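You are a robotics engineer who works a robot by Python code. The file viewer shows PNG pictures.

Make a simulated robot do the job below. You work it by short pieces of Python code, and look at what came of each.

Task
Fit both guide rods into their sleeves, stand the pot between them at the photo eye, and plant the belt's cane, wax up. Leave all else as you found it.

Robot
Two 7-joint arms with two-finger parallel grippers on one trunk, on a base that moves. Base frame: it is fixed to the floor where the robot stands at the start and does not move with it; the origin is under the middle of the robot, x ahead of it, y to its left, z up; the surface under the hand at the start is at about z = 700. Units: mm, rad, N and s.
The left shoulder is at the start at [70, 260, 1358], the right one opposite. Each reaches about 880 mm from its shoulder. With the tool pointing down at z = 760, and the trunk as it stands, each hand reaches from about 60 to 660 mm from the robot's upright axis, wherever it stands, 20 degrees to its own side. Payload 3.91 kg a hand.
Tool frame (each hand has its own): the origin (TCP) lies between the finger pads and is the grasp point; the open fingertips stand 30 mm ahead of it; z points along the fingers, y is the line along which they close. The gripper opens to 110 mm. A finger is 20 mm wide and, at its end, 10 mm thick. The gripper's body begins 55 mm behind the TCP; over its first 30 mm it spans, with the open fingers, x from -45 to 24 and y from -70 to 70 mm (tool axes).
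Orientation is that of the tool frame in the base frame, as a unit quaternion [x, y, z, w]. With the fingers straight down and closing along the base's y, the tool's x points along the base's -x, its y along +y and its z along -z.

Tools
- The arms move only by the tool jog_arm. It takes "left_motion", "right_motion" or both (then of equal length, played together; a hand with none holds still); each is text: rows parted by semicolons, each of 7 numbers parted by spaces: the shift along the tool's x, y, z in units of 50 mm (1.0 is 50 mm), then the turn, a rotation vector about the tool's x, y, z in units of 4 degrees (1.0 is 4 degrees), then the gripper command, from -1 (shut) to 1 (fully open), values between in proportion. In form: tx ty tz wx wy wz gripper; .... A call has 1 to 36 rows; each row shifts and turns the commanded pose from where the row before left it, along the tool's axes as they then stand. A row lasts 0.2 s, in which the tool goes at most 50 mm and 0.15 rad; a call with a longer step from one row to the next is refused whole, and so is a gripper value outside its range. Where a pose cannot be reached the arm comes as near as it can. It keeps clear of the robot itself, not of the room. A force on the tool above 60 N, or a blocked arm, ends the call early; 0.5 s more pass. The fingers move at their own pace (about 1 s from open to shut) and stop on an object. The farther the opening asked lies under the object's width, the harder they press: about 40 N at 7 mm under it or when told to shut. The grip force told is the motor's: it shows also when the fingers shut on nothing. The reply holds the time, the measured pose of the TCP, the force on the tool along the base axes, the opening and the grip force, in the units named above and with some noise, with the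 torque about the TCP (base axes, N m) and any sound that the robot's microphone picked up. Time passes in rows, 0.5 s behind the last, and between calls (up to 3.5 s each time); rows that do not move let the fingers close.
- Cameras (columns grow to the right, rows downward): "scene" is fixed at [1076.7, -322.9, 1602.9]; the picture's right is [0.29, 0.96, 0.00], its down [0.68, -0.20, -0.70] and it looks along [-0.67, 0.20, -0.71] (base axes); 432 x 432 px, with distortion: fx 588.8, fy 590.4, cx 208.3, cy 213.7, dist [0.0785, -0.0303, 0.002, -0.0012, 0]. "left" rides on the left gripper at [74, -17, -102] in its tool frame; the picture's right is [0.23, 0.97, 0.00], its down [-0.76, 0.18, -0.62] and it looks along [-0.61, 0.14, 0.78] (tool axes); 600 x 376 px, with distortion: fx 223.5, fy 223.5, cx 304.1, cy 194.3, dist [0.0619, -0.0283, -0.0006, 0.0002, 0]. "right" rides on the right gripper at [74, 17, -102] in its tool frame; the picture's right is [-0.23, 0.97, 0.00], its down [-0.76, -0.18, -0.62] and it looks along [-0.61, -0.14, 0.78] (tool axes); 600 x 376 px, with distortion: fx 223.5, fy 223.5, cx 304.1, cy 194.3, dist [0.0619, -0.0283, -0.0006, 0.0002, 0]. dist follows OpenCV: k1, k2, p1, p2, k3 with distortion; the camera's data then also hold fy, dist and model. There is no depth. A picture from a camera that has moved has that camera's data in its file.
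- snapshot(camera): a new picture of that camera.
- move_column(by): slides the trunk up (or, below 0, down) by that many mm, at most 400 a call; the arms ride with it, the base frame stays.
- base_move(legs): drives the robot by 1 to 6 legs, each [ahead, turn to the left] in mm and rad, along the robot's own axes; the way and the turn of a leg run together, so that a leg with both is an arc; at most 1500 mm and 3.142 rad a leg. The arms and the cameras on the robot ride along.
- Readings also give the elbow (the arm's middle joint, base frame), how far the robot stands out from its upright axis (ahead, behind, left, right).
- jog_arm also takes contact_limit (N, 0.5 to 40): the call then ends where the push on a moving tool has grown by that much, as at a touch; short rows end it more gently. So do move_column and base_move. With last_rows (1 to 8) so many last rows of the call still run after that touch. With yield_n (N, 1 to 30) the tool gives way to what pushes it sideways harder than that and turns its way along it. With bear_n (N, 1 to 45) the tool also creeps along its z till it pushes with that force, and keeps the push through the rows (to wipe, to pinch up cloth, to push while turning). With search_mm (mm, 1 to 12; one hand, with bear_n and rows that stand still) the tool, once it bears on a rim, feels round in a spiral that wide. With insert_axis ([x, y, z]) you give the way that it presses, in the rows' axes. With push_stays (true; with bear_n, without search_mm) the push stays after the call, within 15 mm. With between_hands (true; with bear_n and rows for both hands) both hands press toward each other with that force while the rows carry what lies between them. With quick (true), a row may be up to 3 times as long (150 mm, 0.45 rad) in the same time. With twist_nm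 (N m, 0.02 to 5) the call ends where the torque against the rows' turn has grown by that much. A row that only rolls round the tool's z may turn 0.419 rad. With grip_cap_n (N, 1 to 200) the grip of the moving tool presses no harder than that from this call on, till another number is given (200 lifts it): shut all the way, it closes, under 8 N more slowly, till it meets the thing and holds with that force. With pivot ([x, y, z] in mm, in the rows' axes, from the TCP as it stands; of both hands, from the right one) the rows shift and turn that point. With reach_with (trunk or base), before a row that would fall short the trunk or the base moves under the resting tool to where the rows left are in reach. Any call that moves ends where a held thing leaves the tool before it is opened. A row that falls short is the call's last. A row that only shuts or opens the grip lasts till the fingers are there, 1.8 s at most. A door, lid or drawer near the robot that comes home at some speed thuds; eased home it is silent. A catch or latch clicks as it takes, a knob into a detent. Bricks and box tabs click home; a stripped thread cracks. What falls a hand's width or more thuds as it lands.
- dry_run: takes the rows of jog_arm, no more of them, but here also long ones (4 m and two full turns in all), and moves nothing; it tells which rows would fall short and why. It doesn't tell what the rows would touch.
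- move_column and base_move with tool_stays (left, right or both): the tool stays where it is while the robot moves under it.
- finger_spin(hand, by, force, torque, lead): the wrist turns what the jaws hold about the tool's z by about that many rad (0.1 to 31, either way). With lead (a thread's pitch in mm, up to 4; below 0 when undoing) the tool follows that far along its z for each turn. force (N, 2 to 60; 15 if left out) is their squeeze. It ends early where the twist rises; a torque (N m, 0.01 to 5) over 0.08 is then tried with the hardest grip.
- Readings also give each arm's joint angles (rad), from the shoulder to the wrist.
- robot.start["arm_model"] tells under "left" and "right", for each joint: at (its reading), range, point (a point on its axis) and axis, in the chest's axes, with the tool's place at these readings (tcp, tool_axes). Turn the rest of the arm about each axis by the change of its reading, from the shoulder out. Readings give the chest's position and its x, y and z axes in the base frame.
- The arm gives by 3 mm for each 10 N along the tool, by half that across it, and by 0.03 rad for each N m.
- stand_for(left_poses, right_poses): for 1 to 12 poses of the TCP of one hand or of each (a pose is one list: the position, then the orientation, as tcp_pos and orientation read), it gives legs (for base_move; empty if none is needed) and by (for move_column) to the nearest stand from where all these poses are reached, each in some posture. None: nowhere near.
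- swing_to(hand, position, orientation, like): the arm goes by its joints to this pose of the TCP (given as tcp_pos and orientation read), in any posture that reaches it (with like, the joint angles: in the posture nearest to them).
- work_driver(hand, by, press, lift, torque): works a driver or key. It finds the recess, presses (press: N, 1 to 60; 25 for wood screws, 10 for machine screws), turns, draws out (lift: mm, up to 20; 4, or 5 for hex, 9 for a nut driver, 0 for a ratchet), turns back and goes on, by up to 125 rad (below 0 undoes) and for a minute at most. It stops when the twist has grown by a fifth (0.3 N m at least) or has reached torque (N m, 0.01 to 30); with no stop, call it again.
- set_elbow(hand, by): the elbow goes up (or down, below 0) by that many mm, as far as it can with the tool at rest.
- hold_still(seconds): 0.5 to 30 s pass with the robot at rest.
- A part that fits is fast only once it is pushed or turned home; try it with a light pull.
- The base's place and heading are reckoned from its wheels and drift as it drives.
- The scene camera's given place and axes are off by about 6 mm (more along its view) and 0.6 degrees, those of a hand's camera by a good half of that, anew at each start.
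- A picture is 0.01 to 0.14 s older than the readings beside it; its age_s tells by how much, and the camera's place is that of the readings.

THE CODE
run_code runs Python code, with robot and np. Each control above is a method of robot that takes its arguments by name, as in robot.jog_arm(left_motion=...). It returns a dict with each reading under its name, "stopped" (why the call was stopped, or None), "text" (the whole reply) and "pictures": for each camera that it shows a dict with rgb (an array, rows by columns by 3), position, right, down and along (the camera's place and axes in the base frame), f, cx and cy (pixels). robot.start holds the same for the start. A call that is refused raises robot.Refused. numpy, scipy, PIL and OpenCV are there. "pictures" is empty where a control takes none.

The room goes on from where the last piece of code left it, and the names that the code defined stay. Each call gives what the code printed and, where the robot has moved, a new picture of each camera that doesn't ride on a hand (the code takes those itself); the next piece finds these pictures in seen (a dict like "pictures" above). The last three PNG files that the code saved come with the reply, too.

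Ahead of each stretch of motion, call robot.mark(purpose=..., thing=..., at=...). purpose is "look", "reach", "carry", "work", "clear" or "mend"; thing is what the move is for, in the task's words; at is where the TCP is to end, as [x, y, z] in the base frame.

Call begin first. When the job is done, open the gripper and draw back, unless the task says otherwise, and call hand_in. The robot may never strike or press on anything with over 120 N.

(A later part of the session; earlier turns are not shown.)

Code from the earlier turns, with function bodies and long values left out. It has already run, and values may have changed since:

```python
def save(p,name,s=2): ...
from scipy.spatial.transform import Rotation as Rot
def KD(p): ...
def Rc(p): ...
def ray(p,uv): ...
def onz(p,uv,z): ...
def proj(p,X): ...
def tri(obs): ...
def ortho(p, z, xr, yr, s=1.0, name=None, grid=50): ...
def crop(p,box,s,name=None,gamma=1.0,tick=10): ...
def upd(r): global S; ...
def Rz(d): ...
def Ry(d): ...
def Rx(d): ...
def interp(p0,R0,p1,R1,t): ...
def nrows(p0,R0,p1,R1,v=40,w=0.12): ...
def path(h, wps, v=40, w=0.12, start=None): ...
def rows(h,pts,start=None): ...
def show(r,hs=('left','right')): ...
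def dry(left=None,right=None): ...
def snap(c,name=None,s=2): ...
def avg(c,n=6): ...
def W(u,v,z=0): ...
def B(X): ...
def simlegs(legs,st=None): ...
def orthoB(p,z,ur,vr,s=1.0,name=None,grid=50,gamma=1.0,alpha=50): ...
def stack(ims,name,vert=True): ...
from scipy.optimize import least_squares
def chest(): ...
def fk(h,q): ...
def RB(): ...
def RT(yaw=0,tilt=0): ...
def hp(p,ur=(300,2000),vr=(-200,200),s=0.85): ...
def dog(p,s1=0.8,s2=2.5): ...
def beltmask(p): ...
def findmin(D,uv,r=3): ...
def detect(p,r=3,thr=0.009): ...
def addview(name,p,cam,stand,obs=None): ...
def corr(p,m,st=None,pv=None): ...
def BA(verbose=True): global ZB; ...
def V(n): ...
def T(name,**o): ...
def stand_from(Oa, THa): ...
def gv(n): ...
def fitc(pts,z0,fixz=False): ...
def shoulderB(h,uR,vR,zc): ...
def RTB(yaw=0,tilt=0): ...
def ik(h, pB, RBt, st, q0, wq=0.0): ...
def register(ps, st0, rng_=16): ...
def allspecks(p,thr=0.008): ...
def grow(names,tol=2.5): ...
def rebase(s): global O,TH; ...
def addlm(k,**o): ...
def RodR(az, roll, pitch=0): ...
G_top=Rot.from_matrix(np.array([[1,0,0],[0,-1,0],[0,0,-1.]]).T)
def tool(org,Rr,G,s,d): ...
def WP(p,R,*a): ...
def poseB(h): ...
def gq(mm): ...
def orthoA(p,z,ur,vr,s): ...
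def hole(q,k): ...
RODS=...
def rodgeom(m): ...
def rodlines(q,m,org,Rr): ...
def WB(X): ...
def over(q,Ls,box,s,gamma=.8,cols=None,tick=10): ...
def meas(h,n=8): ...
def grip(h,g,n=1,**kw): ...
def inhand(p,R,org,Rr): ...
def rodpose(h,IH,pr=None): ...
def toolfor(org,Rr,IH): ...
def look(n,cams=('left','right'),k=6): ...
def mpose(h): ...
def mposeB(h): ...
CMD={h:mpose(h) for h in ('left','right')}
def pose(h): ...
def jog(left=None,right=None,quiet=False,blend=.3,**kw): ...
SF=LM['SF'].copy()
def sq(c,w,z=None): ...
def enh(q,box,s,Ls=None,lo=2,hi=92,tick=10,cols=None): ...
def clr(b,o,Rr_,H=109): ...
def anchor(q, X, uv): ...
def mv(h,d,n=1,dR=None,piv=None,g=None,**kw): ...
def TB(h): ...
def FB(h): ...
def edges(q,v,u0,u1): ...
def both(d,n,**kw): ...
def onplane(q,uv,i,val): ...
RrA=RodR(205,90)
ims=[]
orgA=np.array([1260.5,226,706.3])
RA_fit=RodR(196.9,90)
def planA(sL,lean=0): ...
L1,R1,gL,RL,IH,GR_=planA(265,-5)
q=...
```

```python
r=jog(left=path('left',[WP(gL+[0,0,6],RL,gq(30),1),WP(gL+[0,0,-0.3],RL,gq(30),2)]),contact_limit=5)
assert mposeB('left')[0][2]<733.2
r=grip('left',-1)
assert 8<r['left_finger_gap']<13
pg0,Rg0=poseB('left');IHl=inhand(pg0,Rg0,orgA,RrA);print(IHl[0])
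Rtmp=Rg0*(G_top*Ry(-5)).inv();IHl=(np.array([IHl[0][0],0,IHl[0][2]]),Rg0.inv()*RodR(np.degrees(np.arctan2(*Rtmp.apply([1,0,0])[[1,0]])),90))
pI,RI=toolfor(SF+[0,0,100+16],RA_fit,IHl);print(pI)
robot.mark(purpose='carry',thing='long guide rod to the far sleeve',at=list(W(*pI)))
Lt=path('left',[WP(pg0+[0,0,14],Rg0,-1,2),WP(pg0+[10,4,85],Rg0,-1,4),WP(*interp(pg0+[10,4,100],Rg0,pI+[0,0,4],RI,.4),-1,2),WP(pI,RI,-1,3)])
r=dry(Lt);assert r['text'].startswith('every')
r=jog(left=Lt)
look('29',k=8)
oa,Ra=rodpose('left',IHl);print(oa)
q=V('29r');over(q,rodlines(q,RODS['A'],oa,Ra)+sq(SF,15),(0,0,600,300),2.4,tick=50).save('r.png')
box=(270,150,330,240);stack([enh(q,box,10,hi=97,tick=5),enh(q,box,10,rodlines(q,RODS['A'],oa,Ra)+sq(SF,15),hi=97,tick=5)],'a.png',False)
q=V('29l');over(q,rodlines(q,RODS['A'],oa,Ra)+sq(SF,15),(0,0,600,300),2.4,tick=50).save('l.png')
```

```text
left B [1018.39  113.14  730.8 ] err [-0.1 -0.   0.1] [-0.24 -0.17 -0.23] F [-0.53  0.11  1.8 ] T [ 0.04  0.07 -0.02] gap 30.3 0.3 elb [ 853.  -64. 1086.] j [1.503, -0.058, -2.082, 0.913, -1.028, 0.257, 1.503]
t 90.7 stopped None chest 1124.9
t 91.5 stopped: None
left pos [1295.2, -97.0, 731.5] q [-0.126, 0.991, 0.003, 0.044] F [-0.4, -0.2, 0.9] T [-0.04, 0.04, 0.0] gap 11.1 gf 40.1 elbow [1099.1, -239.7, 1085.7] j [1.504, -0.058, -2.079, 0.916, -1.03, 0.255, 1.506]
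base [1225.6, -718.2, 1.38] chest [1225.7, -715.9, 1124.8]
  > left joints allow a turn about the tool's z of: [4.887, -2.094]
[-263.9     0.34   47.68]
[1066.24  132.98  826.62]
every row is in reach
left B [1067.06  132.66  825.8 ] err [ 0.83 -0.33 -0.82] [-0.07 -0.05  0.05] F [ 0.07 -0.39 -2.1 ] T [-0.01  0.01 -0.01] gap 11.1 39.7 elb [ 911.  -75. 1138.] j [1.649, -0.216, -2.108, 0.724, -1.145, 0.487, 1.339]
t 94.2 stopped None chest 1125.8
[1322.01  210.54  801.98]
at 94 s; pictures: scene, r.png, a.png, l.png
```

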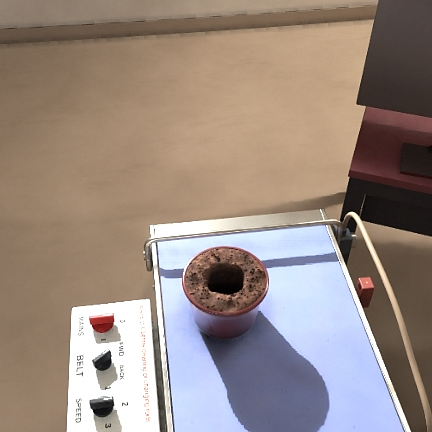

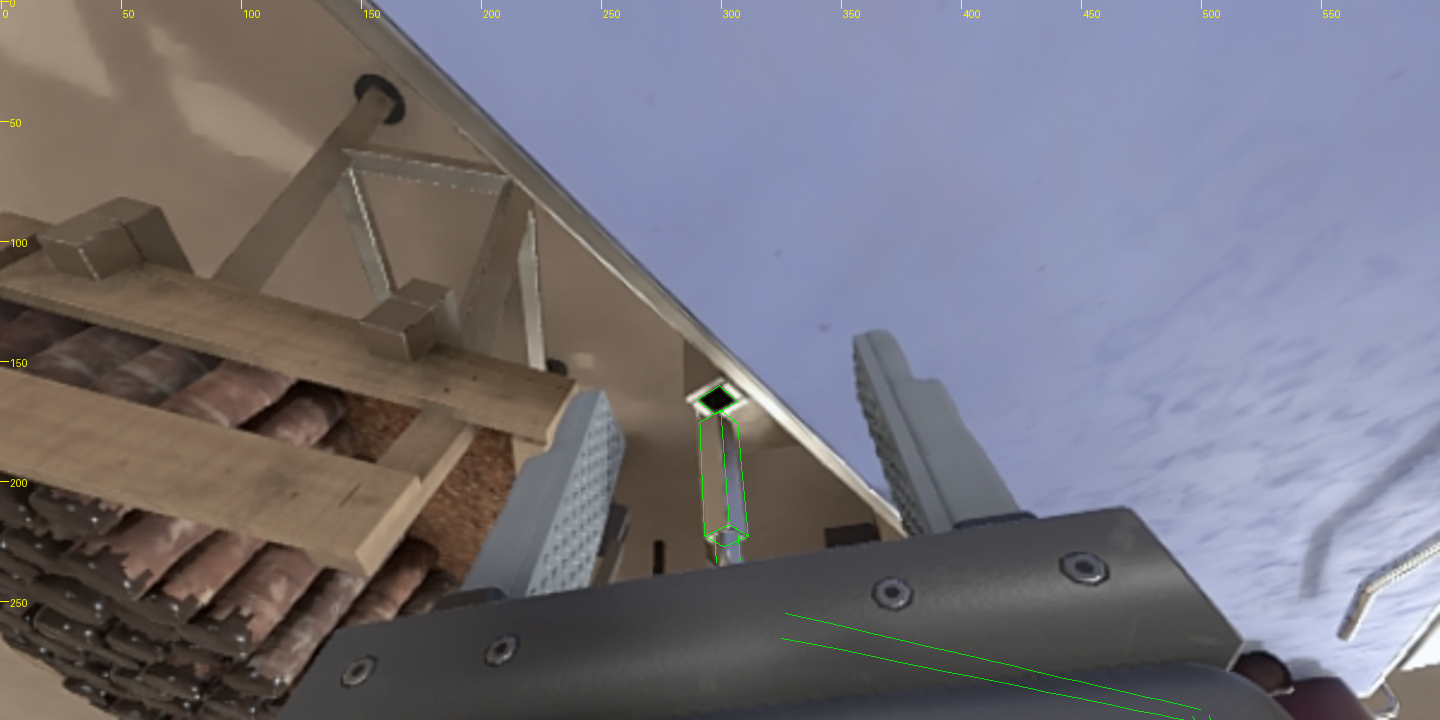

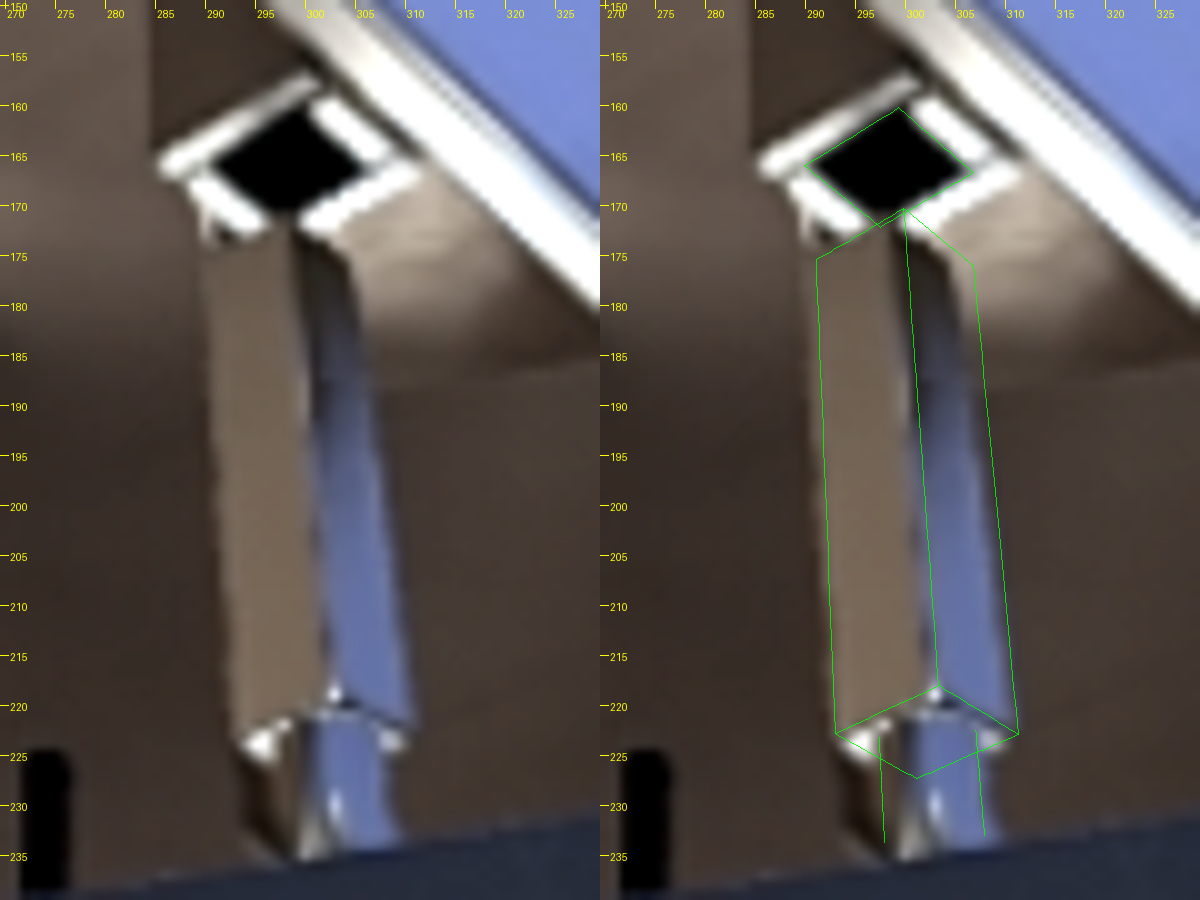

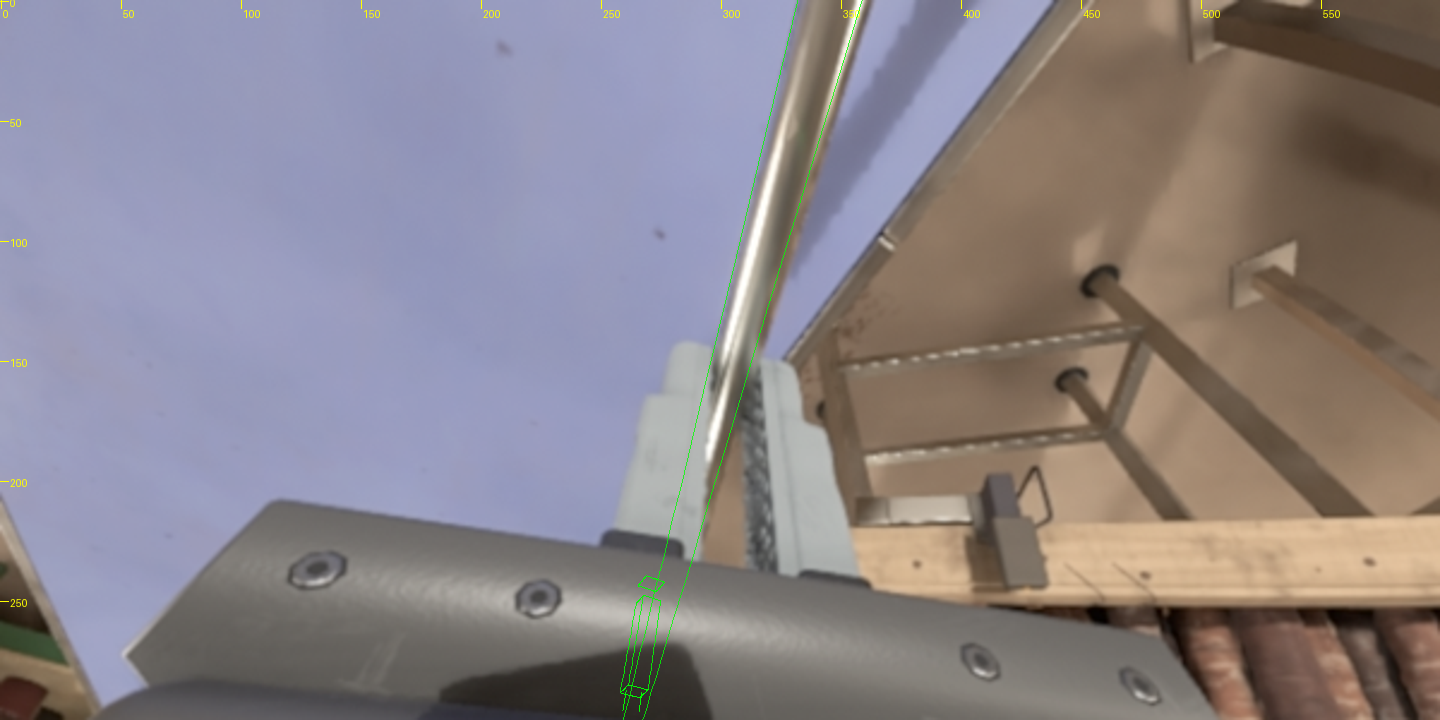

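```python
pl,Rl=poseB('left')
dR=Rot.from_rotvec(np.array([.957,.29,0])*np.radians(-1.1));piv=oa
pl2=piv+dR.apply(pl-piv)+[0,0,-8];Rl2=dR*Rl
a=tool(oa+[0,0,-8],RA_fit,GR_,42,14)
robot.mark(purpose='reach',thing='long guide rod, near its peg',at=list(W(*a[0])))
Rt=path('right',[WP(a[0]+[55,8,40],a[1],gq(44),7),WP(a[0]+[16,1,22],a[1],gq(40),2),WP(a[0],a[1],gq(32),2)])
Lt=path('left',[WP(pl2,Rl2,-1,4),WP(pl2,Rl2,-1,7)])
r=dry(Lt,Rt);assert r['text'].startswith('every')
r=jog(Lt,Rt)
look('30',('right',),k=8)
oa2=oa+[0,0,-8]
q=V('30r');Ls=rodlines(q,RODS['A'],oa2,RA_fit)+sq(SF,15);over(q,Ls,(0,0,600,300),2.4,tick=50).save('r.png')
c=proj(q,W(*SF))[0];print(c)
box=(c[0]-35,max(0,c[1]-35),c[0]+35,c[1]+65);stack([enh(q,box,9,hi=97,tick=5),enh(q,box,9,Ls,hi=97,tick=5)],'a.png',False)
```

```text
every row is in reach
left B [1066.49  130.82  817.7 ] err [ 0.14 -2.51 -0.67] [ 0.24 -0.02  0.11] F [ 0.11 -0.59 -2.5 ] T [-0.02  0.01 -0.01] gap 11.1 40.3 elb [ 915.  -77. 1131.] j [1.63, -0.227, -2.129, 0.689, -1.138, 0.511, 1.325]
right B [1284.6   197.12  808.4 ] err [1.72 2.26 0.89] [ 0.29  0.07 -0.36] F [ 0.53 -0.11  0.2 ] T [-0.02  0.03  0.02] gap 31.5 0.1 elb [1404.  -70. 1150.] j [1.677, 0.283, -2.162, 1.072, -0.881, 0.202, 0.609]
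t 97.0 stopped None chest 1126.2
[326.76  61.61]
at 97 s; pictures: scene, r.png, a.png
```

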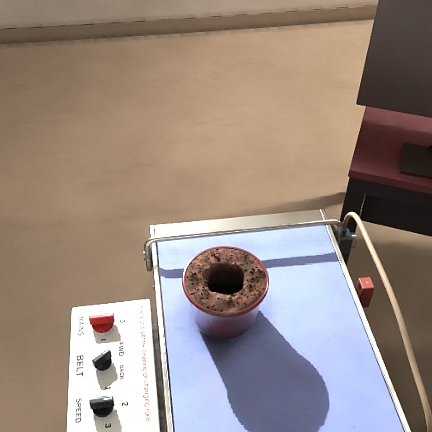

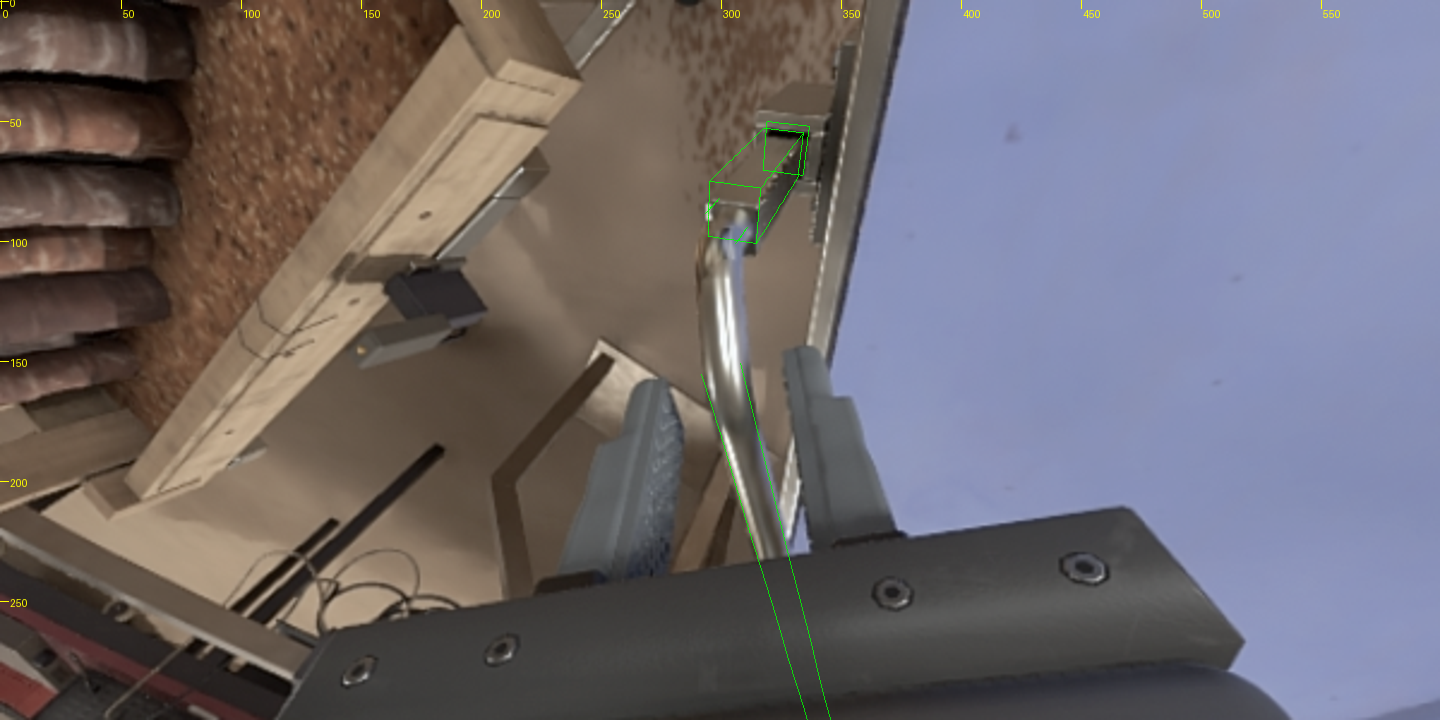

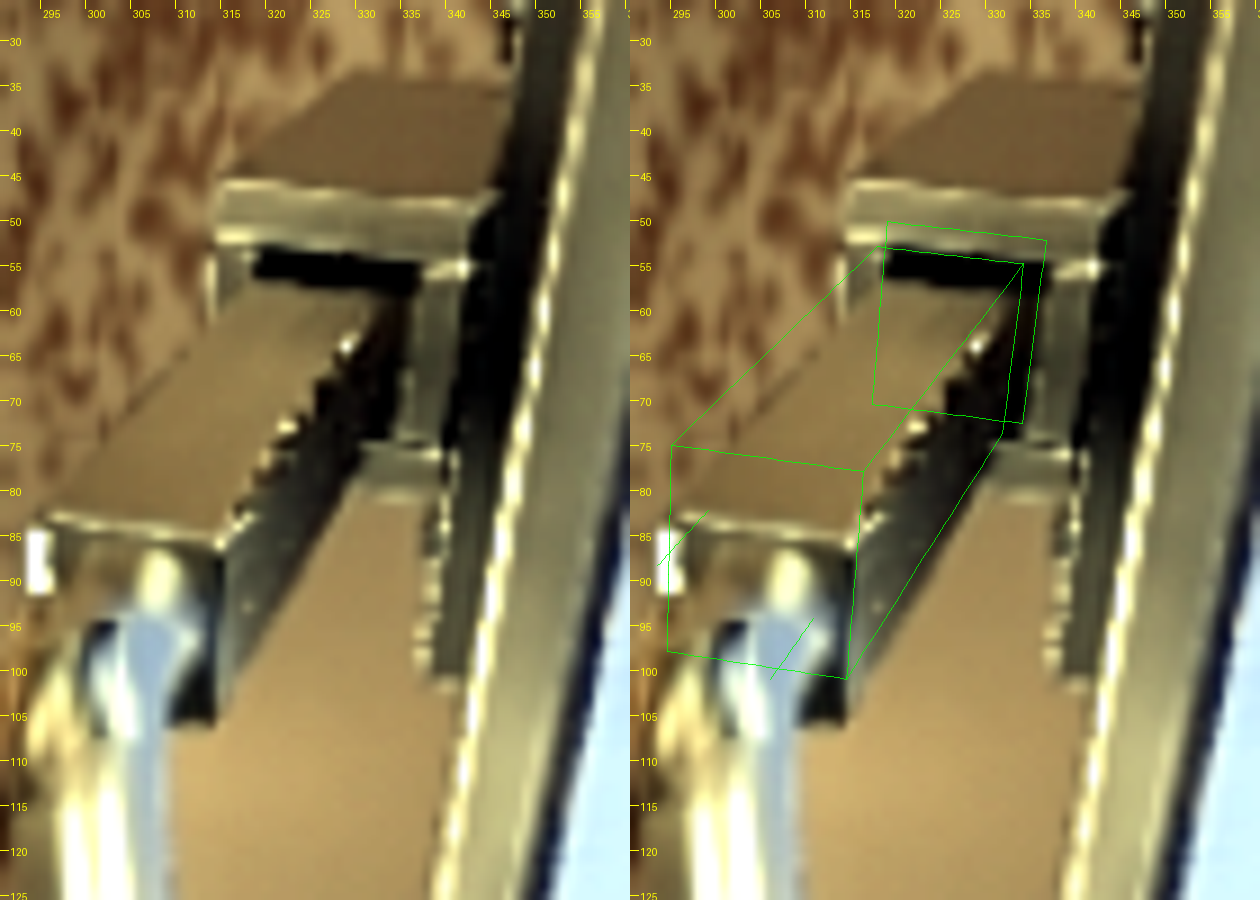

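```python
q29=anchor(V('29r'),SF,(298.4,166.1));q30=anchor(V('30r'),SF,(326.9,63.9))
w=6.3
ob29=[((w,w,0),(289.6,175.5)),((w,-w,0),(298,170.6)),((-w,-w,0),(304.4,176)),((w,w,65),(293,222.8)),((w,-w,65),(302.9,218.6)),((-w,-w,65),(311,223))]
ob30=[((w,w,0),(318.3,56.3)),((w,-w,0),(333.5,58.3)),((w,w,65),(295,82.6)),((w,-w,65),(315.2,85.6)),((-w,-w,65),(314.7,106.8))]
def f(x):
    R=Rot.from_rotvec(np.radians(x[3:6]));r=[]
    for P_,uv in ob30: r+=list(proj(q30,W(*(SF+x[:3]+R.apply(np.array(P_)*[1,1,x[6]/65]))))[0]-uv)
    for P_,uv in ob29:
        X=SF+x[:3]+R.apply(np.array(P_)*[1,1,x[6]/65]);X=piv+dR.inv().apply(X+[0,0,8]-piv)+x[7:10];r+=list(proj(q29,W(*X))[0]-uv)
    return r+[(x[6]-65)/3]+list(x[7:10]*.7)
s=least_squares(f,[0,0,8,0,0,0,65,0,0,0]);print(s.x,s.fun)
```

```text
[-0.03  0.19  7.34  0.08 -1.67  0.46 65.54  0.93  0.46 -0.54] [ 0.02  0.13 -0.08 -0.23  0.68  0.37  0.06 -0.   -0.82 -0.67  0.31  0.19 -0.07  0.12  0.09 -0.21  0.55  0.43  0.15  0.   -0.5  -0.2   0.18  0.65  0.32 -0.38]
at 97 s; pictures: none, as the robot has not moved
```

```python
pl,Rl=poseB('left');p,R=poseB('right')
d2=Rot.from_rotvec(np.array([-.15,.99,0])*np.radians(1.4));pv=SF+[0,0,7.3]
Lt=path('left',[WP(pv+d2.apply(pl-pv)+[0,-0.2,-3],d2*Rl,-1,3)])
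Rt=path('right',[WP(p+[0.5,-2.5,-2.5],R,gq(22),3)])
r=jog(Lt,Rt)
r=grip('right',-1);print(FB('left'),TB('left'),FB('right'),TB('right'))
look('31',('right',),k=8)
stack([enh(V('30r'),box,9,hi=97,tick=5),enh(V('31r'),box,9,hi=97,tick=5)],'a.png',False)
```

```text
left B [1070.15  131.9   821.1 ] err [ 0.67 -0.95 -0.5 ] [-0.02 -0.2  -0.06] F [-0.33 -0.98 -2.8 ] T [0.   0.03 0.01] gap 11.1 40.1 elb [ 929.  -81. 1131.] j [1.63, -0.272, -2.18, 0.625, -1.152, 0.565, 1.311]
right B [1285.34  193.09  805.7 ] err [1.44 0.05 0.43] [ 0.21  0.05 -0.26] F [-0.47 -0.19  1.2 ] T [ 0.03  0.05 -0.01] gap 21.4 0.1 elb [1407.  -69. 1147.] j [1.674, 0.288, -2.161, 1.086, -0.88, 0.19, 0.614]
t 97.9 stopped None chest 1126.2
t 98.5 stopped: None
right pos [1571.0, -65.1, 805.8] q [0.99, 0.054, -0.007, -0.133] F [1.3, -0.4, 1.0] T [0.08, 0.02, -0.07] gap 11.6 gf 40.3 elbow [1643.7, -345.4, 1146.8] j [1.676, 0.288, -2.161, 1.082, -0.88, 0.194, 0.614]
base [1225.6, -718.2, 1.38] chest [1225.7, -716.9, 1126.2]
  > right joints allow a turn about the tool's z of: [2.793, -3.84]
[-0.08 -0.12 -2.7 ] [-0.12 -0.06  0.07] [ 1.35 -0.16  1.  ] [ 0.08  0.03 -0.07]
at 99 s; pictures: scene, a.png
```

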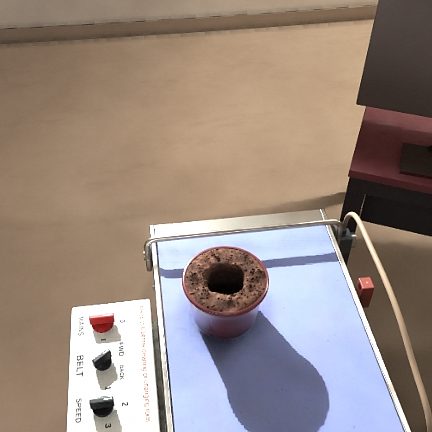

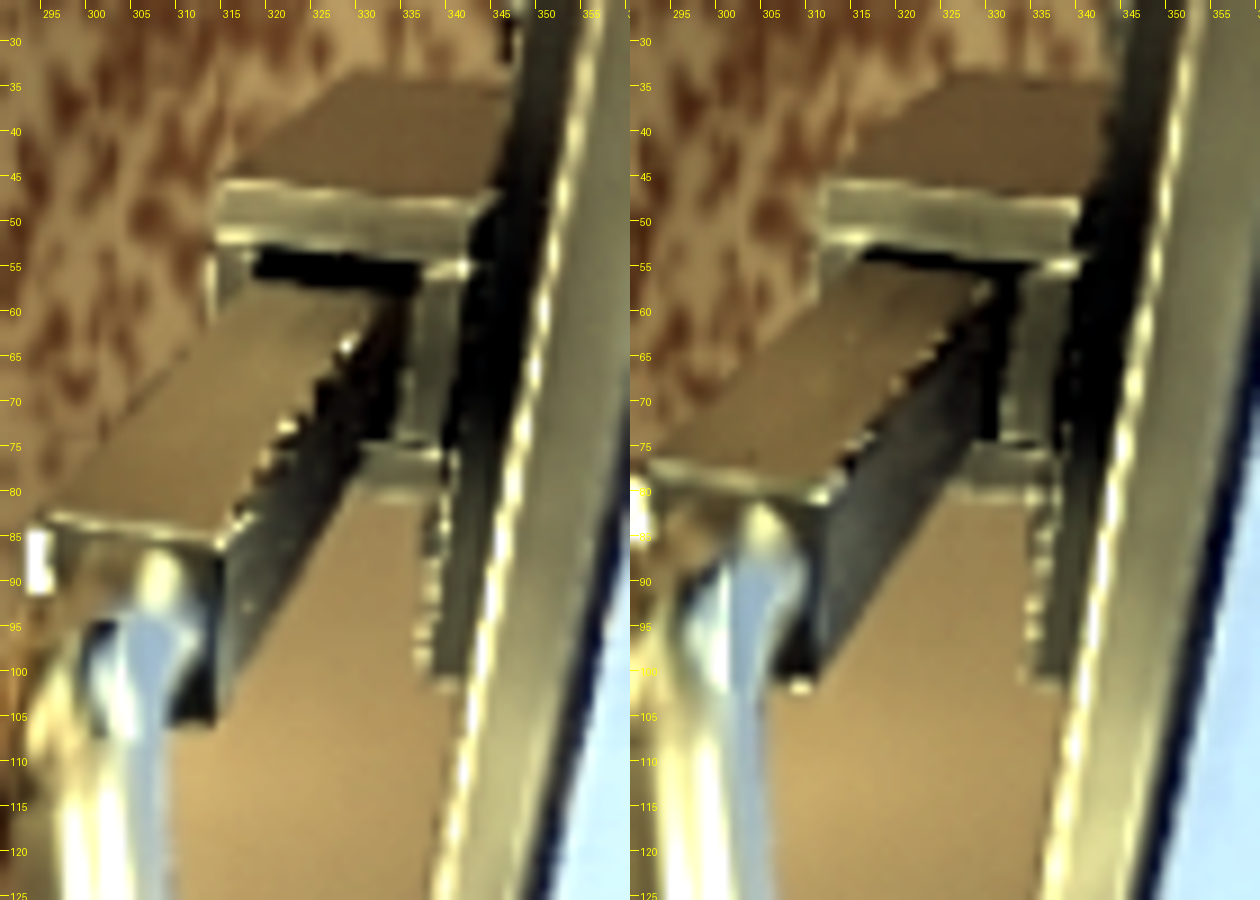

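```python
robot.mark(purpose='work',thing='long guide rod into the far sleeve',at=list(W(*(poseB('right')[0]-[0,0,64]))))
a={}
for h in ('left','right'):
    p,R=poseB(h);a[h]=path(h,[WP(p+[-.7,-.6,-1.5],R,None,1),WP(p+[-.7,-.6,-13],R,None,4)])
r=jog(**a,contact_limit=8,blend=.15)
look('32',('right',),k=8)
stack([enh(V('31r'),box,9,hi=97,tick=5),enh(V('32r'),box,9,hi=97,tick=5)],'a.png',False)
```

```text
left B [1069.01  131.49  814.4 ] err [ 0.02 -0.48  5.95] [ 0.06 -0.    0.08] F [-0.06  0.9  -5.3 ] T [0.04 0.11 0.07] gap 11.1 39.1 elb [ 932.  -80. 1125.] j [1.618, -0.269, -2.173, 0.621, -1.15, 0.552, 1.309]
right B [1284.01  193.15  803.4 ] err [ 0.38  0.69 11.  ] [ 0.49 -0.35 -0.23] F [ 1.23 -0.59  4.3 ] T [-0.03  0.07  0.05] gap 11.5 39.8 elb [1408.  -73. 1147.] j [1.669, 0.288, -2.155, 1.089, -0.878, 0.176, 0.616]
t 100.0 stopped stopped in row 5 (right hand): the force on the tool changed by as much as was asked; the commanded pose now lies on the row's line, as far along as the tool got chest 1126.1
  > stopped in row 5 (right hand): the force on the tool changed by as much as was asked; the commanded pose now lies on the row's line, as far along as the tool got
at 100 s; pictures: scene, a.png
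```

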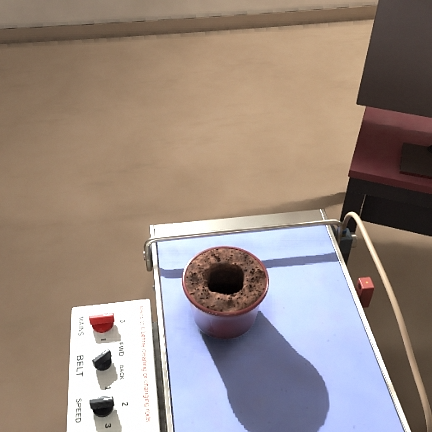

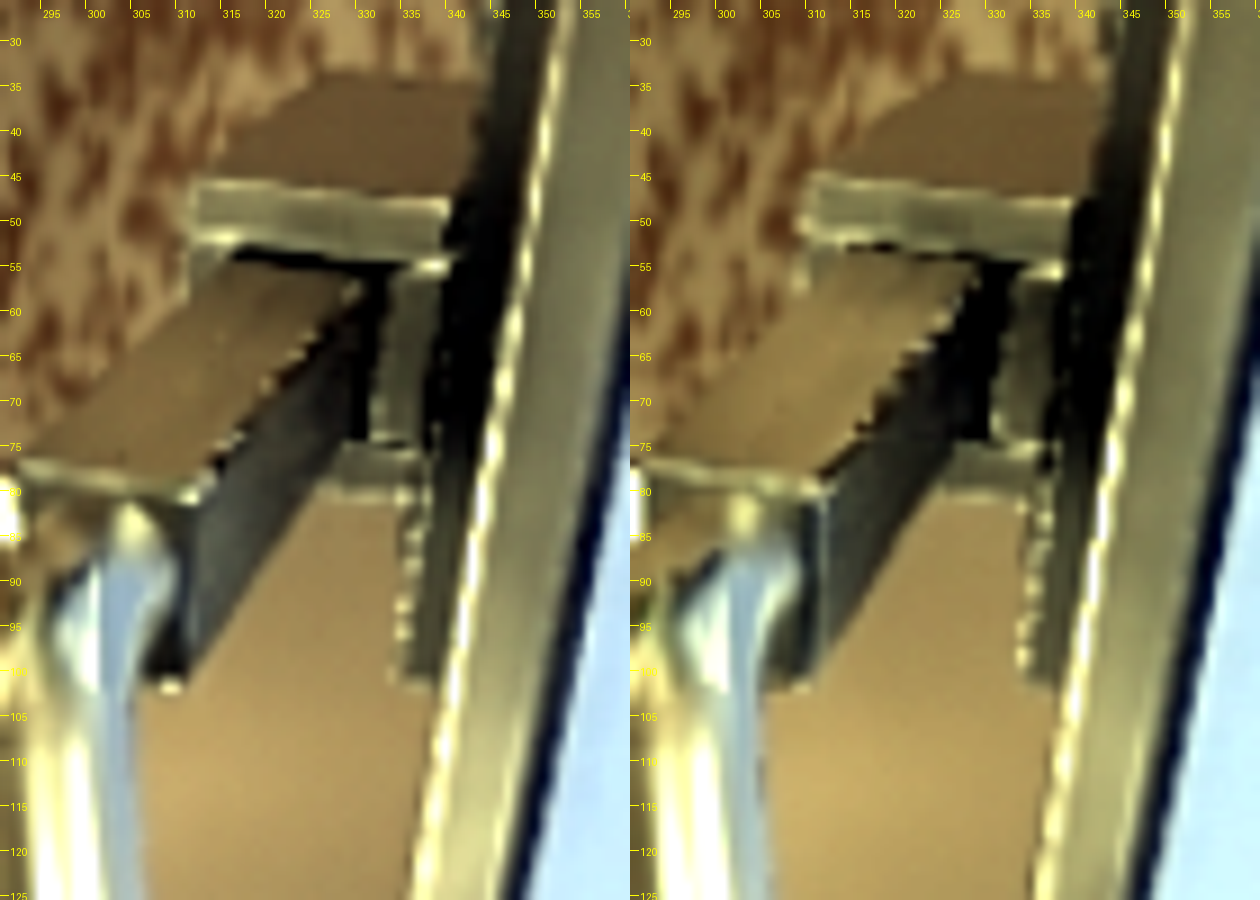

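```python
a={}
for h,dz in (('left',4),('right',1.5)):
    p,R=poseB(h);a[h]=path(h,[WP(p+[0,-.5,dz],R,None,1),WP(p+[-.7,-2.2,dz],R,None,1)])
r=jog(**a,blend=.15)
look('33',('right',),k=8)
stack([enh(V('32r'),box,9,hi=97,tick=5),enh(V('33r'),box,9,hi=97,tick=5)],'a.png',False)
```

```text
left B [1066.87  131.5   817.5 ] err [-1.44  2.21 -0.9 ] [-0.19  0.31 -0.12] F [ 0.19 -0.47 -4.5 ] T [-0.06  0.24  0.04] gap 11.1 40.0 elb [ 923.  -80. 1126.] j [1.627, -0.264, -2.162, 0.641, -1.162, 0.543, 1.311]
right B [1282.14  190.57  804.  ] err [-1.16 -0.38 -0.9 ] [-0.46  0.39 -0.17] F [-0.81  0.56  1.6 ] T [-0.08  0.18 -0.05] gap 11.5 39.9 elb [1410.  -74. 1146.] j [1.672, 0.295, -2.15, 1.101, -0.883, 0.178, 0.623]
t 100.9 stopped None chest 1125.7
at 101 s; pictures: scene, a.png
```

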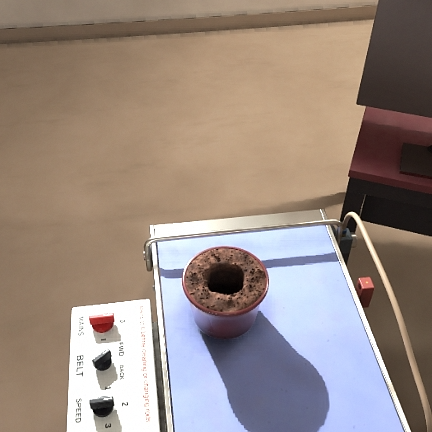

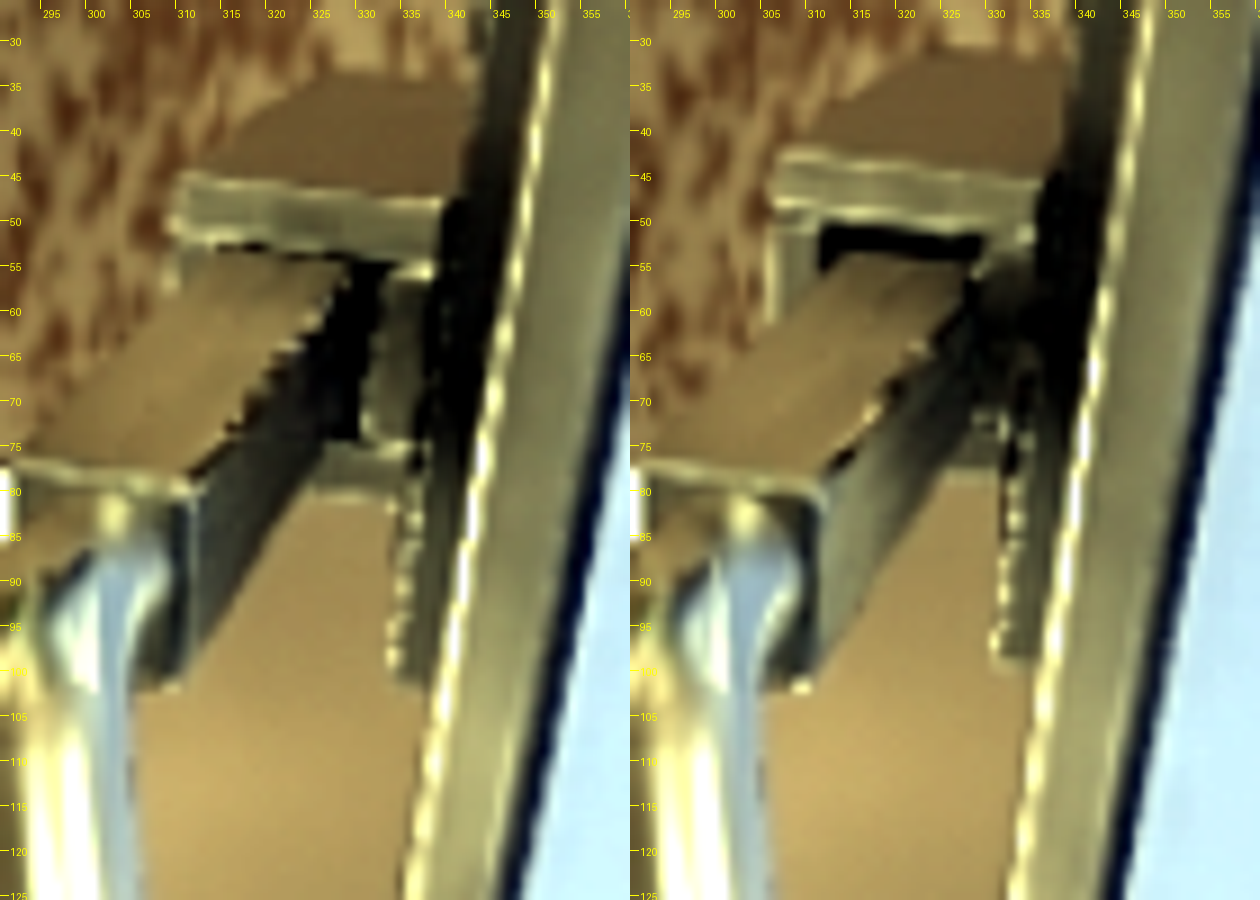

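```python
a={}
for h,dz in (('left',-5),('right',-4)):
    p,R=poseB(h);a[h]=path(h,[WP(p+[.4,.4,dz/3],R,None,1),WP(p+[.4,.4,dz],R,None,2)])
r=jog(**a,blend=.15)
look('34',('right',),k=8)
stack([enh(V('33r'),box,9,hi=97,tick=5),enh(V('34r'),box,9,hi=97,tick=5)],'a.png',False)
```

```text
left B [1067.53  129.59  814.6 ] err [-0.97 -0.43  1.34] [ 0.11 -0.38  0.02] F [-0.88 -1.28 -1.8 ] T [ 0.06 -0.14 -0.11] gap 11.1 39.9 elb [ 926.  -79. 1124.] j [1.618, -0.258, -2.157, 0.641, -1.15, 0.534, 1.309]
right B [1281.72  191.2   802.4 ] err [-1.81 -0.09  1.64] [-0.06 -0.07 -0.09] F [-1.33  0.06  7.5 ] T [-0.01 -0.09 -0.09] gap 11.5 40.0 elb [1406.  -71. 1149.] j [1.669, 0.29, -2.152, 1.094, -0.883, 0.171, 0.621]
t 102.0 stopped None chest 1126.8
at 102 s; pictures: scene, a.png
```

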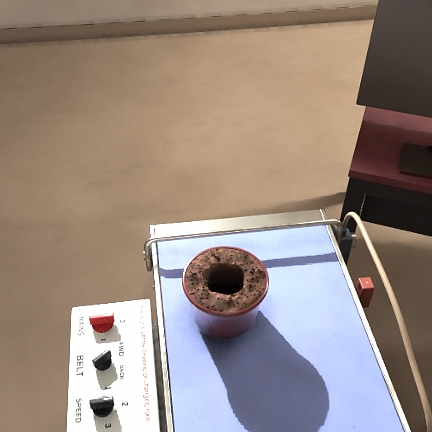

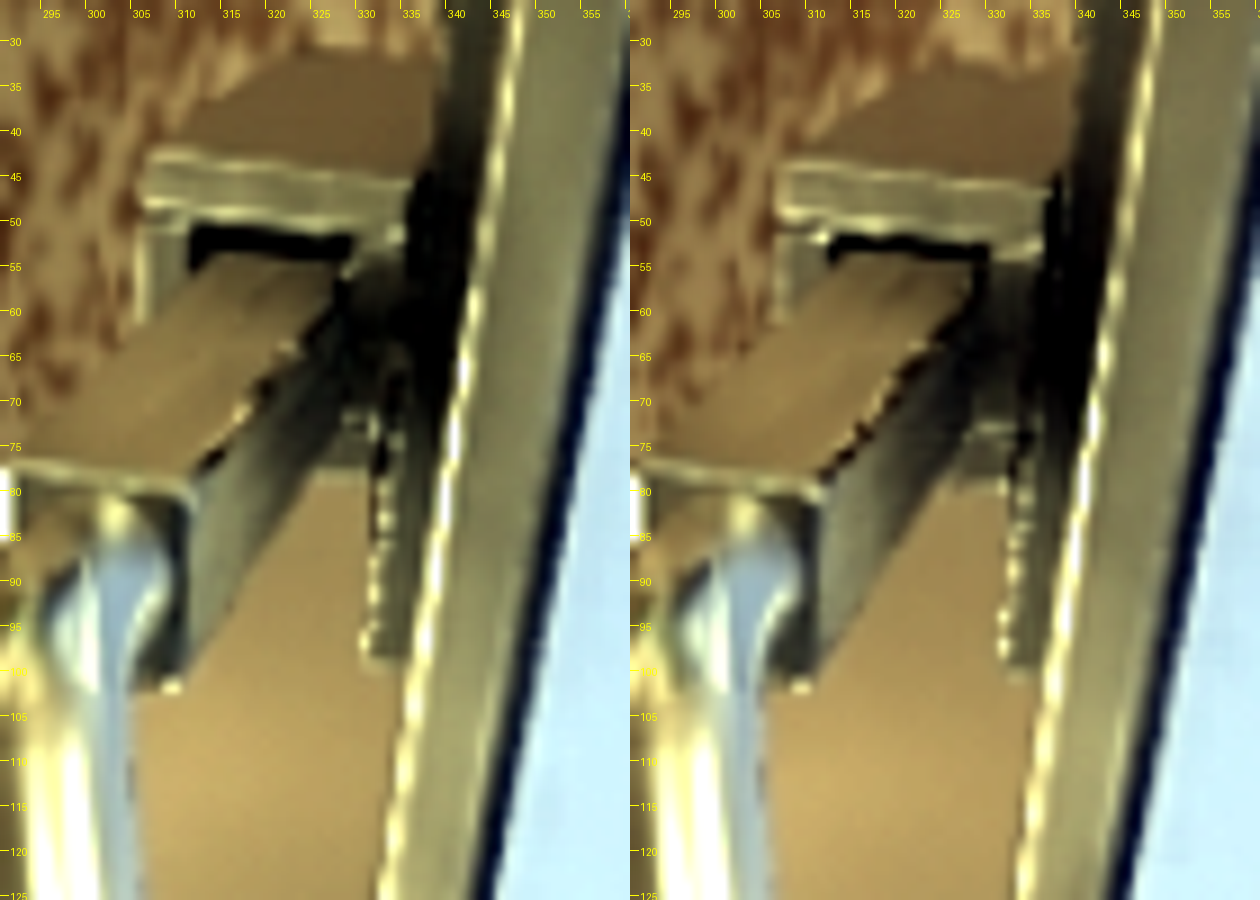

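```python
r=both([1.2,.5,.8],2,blend=0)
look('35',('right',),k=8)
b2=(300,38,345,85)
stack([enh(V('34r'),b2,14,hi=97,tick=5),enh(V('35r'),b2,14,hi=97,tick=5)],'a.png',False)
```

```text
left B [1068.7   130.42  814.2 ] err [-0.85 -0.04 -0.07] [ 0.04 -0.1   0.02] F [-1.03 -2.12 -2.5 ] T [-0.01 -0.07 -0.09] gap 11.1 39.6 elb [ 928.  -79. 1125.] j [1.618, -0.265, -2.164, 0.628, -1.152, 0.545, 1.307]
right B [1284.37  191.69  804.1 ] err [-0.08 -0.09  2.29] [-0.08  0.05 -0.06] F [-0.42  0.63  6.3 ] T [ 0.04 -0.08 -0.15] gap 11.5 40.5 elb [1409.  -70. 1147.] j [1.669, 0.291, -2.152, 1.094, -0.883, 0.173, 0.62]
t 102.6 stopped None chest 1126.7
at 103 s; pictures: scene, a.png
```

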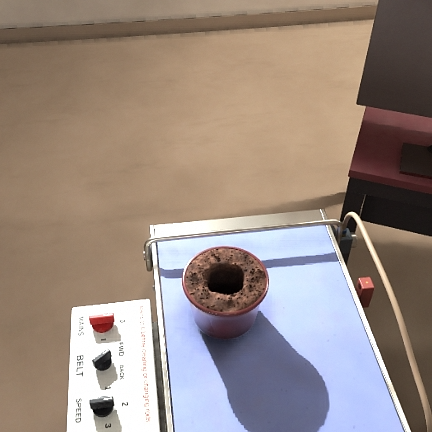

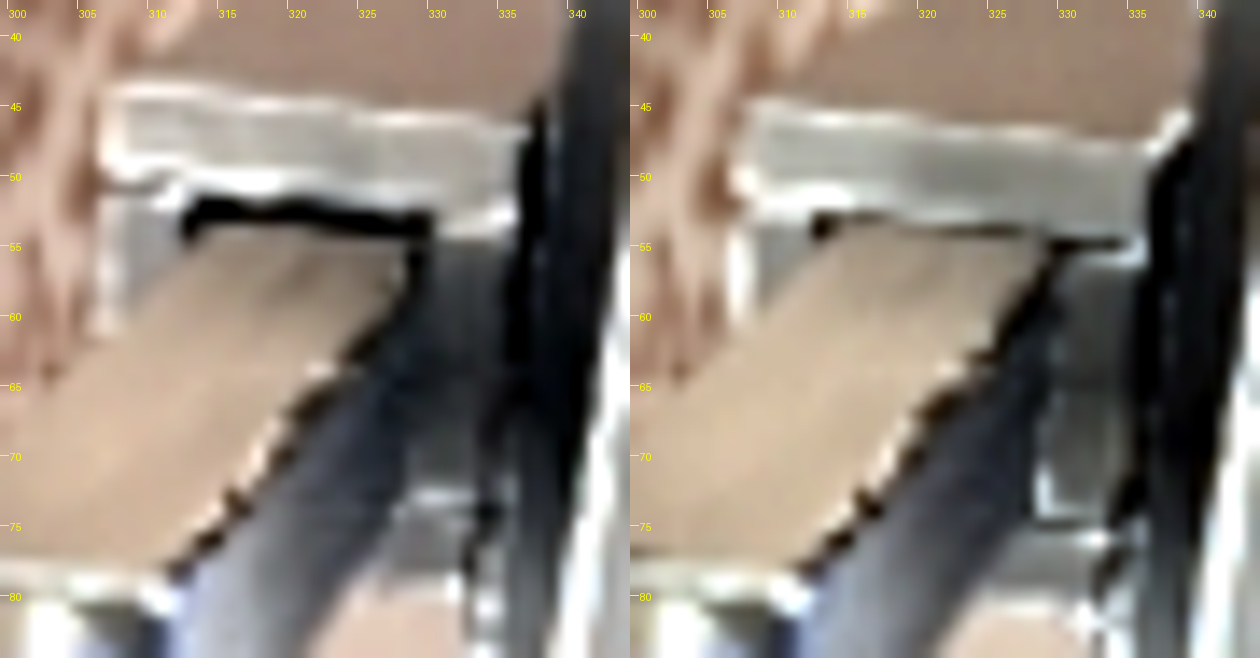

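```python
r=both([-.5,.8,0],2,blend=0)
look('36',('right',),k=12)
stack([enh(V('35r'),b2,14,hi=97,tick=5),enh(V('36r'),b2,14,hi=97,tick=5)],'a.png',False)
```

```text
left B [1068.8   130.94  814.9 ] err [-0.24 -0.31  0.63] [ 0.02 -0.46 -0.21] F [-1.27 -1.96 -1.3 ] T [ 0.   -0.13 -0.15] gap 11.1 40.0 elb [ 929.  -79. 1125.] j [1.616, -0.267, -2.171, 0.621, -1.148, 0.552, 1.302]
right B [1284.52  192.02  804.1 ] err [ 0.56 -0.56  2.29] [-0.05 -0.06 -0.08] F [0.42 0.48 4.5 ] T [ 0.07 -0.09 -0.12] gap 11.5 39.6 elb [1406.  -71. 1147.] j [1.669, 0.29, -2.152, 1.091, -0.885, 0.173, 0.62]
t 103.4 stopped None chest 1126.7
at 103 s; pictures: scene, a.png
```

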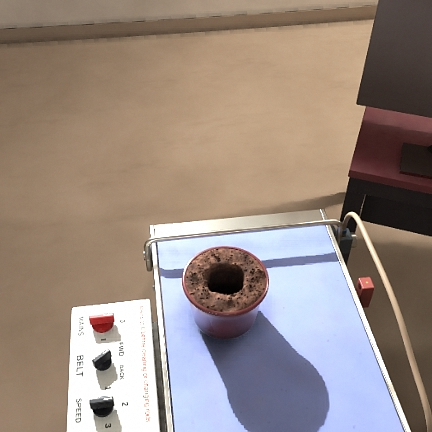

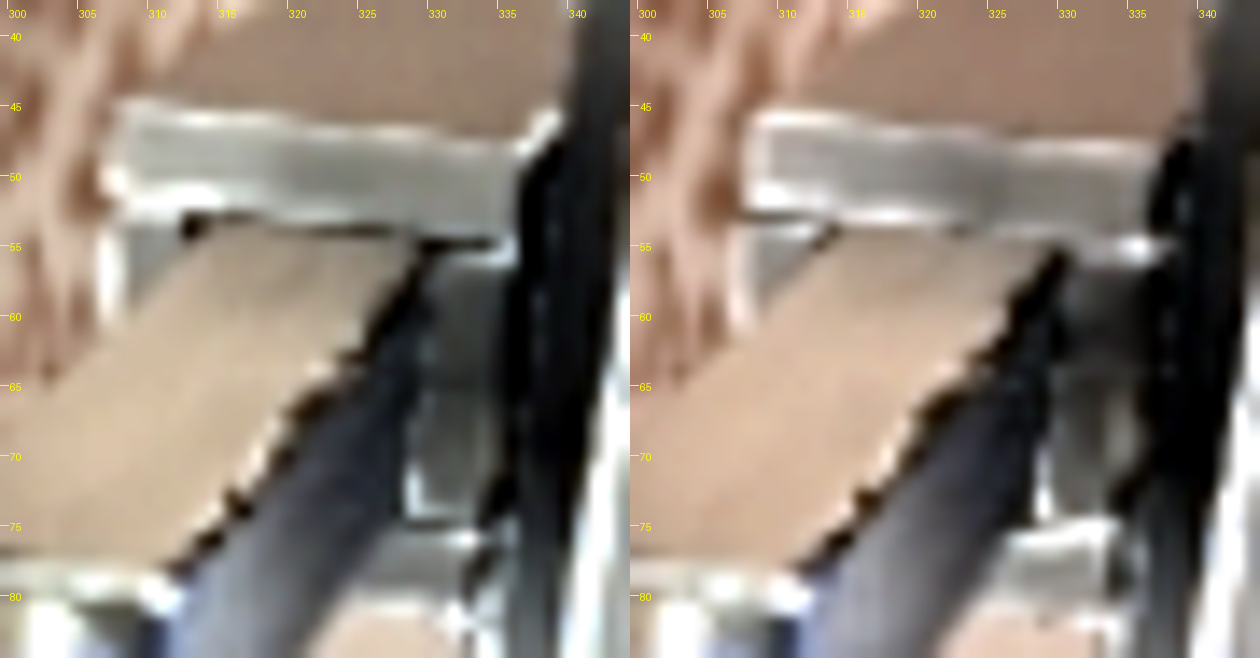

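```python
r=both([-.9,.2,0],3,blend=0)
look('37',('right',),k=12)
stack([enh(V('36r'),b2,14,hi=97,tick=5),enh(V('37r'),b2,14,hi=97,tick=5)],'a.png',False)
```

```text
left B [1068.69  131.02  814.8 ] err [ 0.54 -0.43  0.53] [-0.01 -0.35 -0.1 ] F [ 1.42 -1.06 -3.9 ] T [ 0.01 -0.29 -0.05] gap 11.1 40.5 elb [ 926.  -79. 1124.] j [1.616, -0.265, -2.168, 0.623, -1.15, 0.55, 1.304]
right B [1283.17  191.06  803.6 ] err [ 0.11 -1.72  1.79] [-0.16 -0.09 -0.08] F [ 0.13 -0.69  7.6 ] T [ 0.03 -0.21 -0.08] gap 11.5 40.6 elb [1411.  -74. 1147.] j [1.669, 0.288, -2.152, 1.089, -0.885, 0.176, 0.618]
t 104.3 stopped None chest 1127.4
at 104 s; pictures: scene, a.png
```

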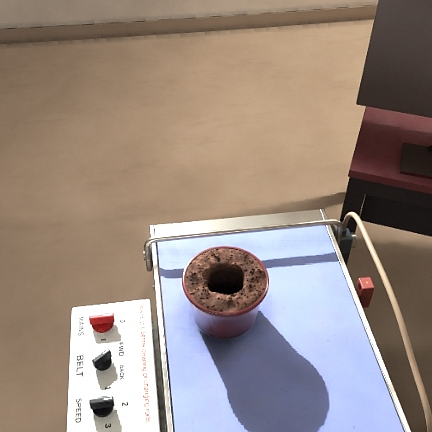

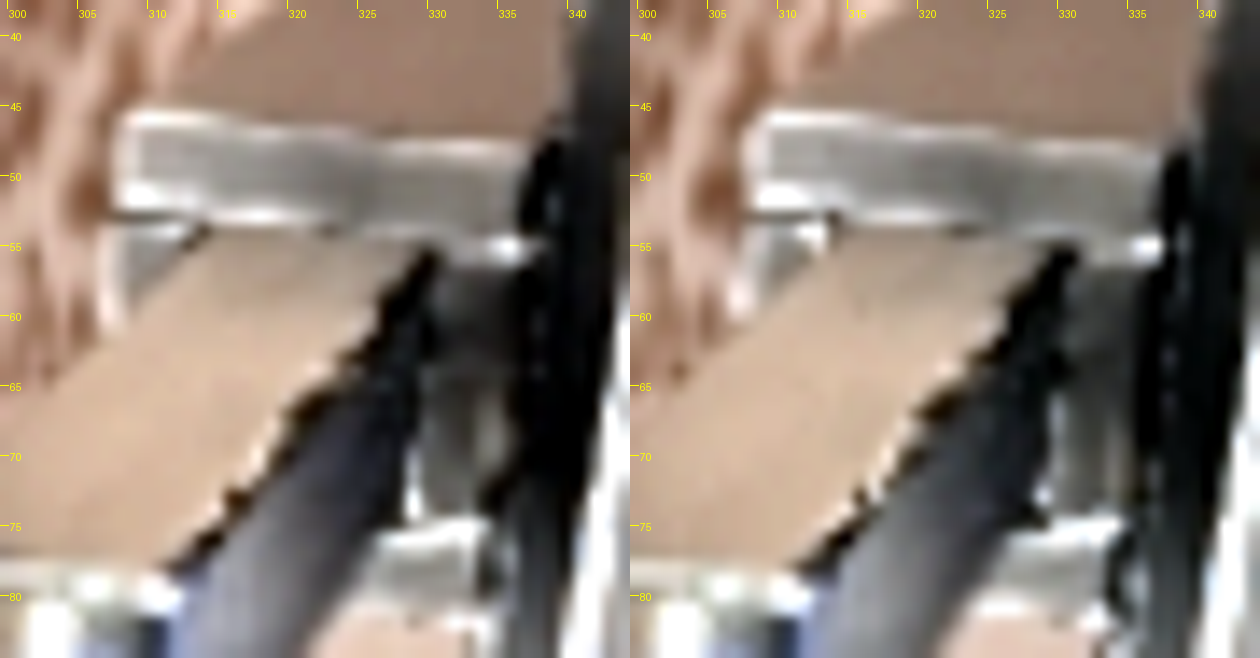

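```python
r=both([-.8,-.4,0],3,blend=0)
look('38',('right',),k=12)
stack([enh(V('37r'),b2,14,hi=97,tick=5),enh(V('38r'),b2,14,hi=97,tick=5)],'a.png',False)
```

```text
left B [1068.12  131.33  813.  ] err [ 0.78  0.27 -1.27] [-0.12  0.1  -0.22] F [ 3.29  0.91 -5.1 ] T [-0.03  0.01 -0.05] gap 11.1 40.2 elb [ 927.  -79. 1127.] j [1.616, -0.267, -2.171, 0.623, -1.154, 0.55, 1.304]
right B [1284.11  192.05  800.9 ] err [ 1.85 -0.33 -0.91] [-0.13  0.27 -0.03] F [0.92 2.2  2.3 ] T [ 0.05  0.09 -0.1 ] gap 11.5 40.0 elb [1408.  -74. 1142.] j [1.665, 0.29, -2.15, 1.091, -0.88, 0.173, 0.62]
t 105.1 stopped None chest 1126.1
at 105 s; pictures: scene, a.png
```

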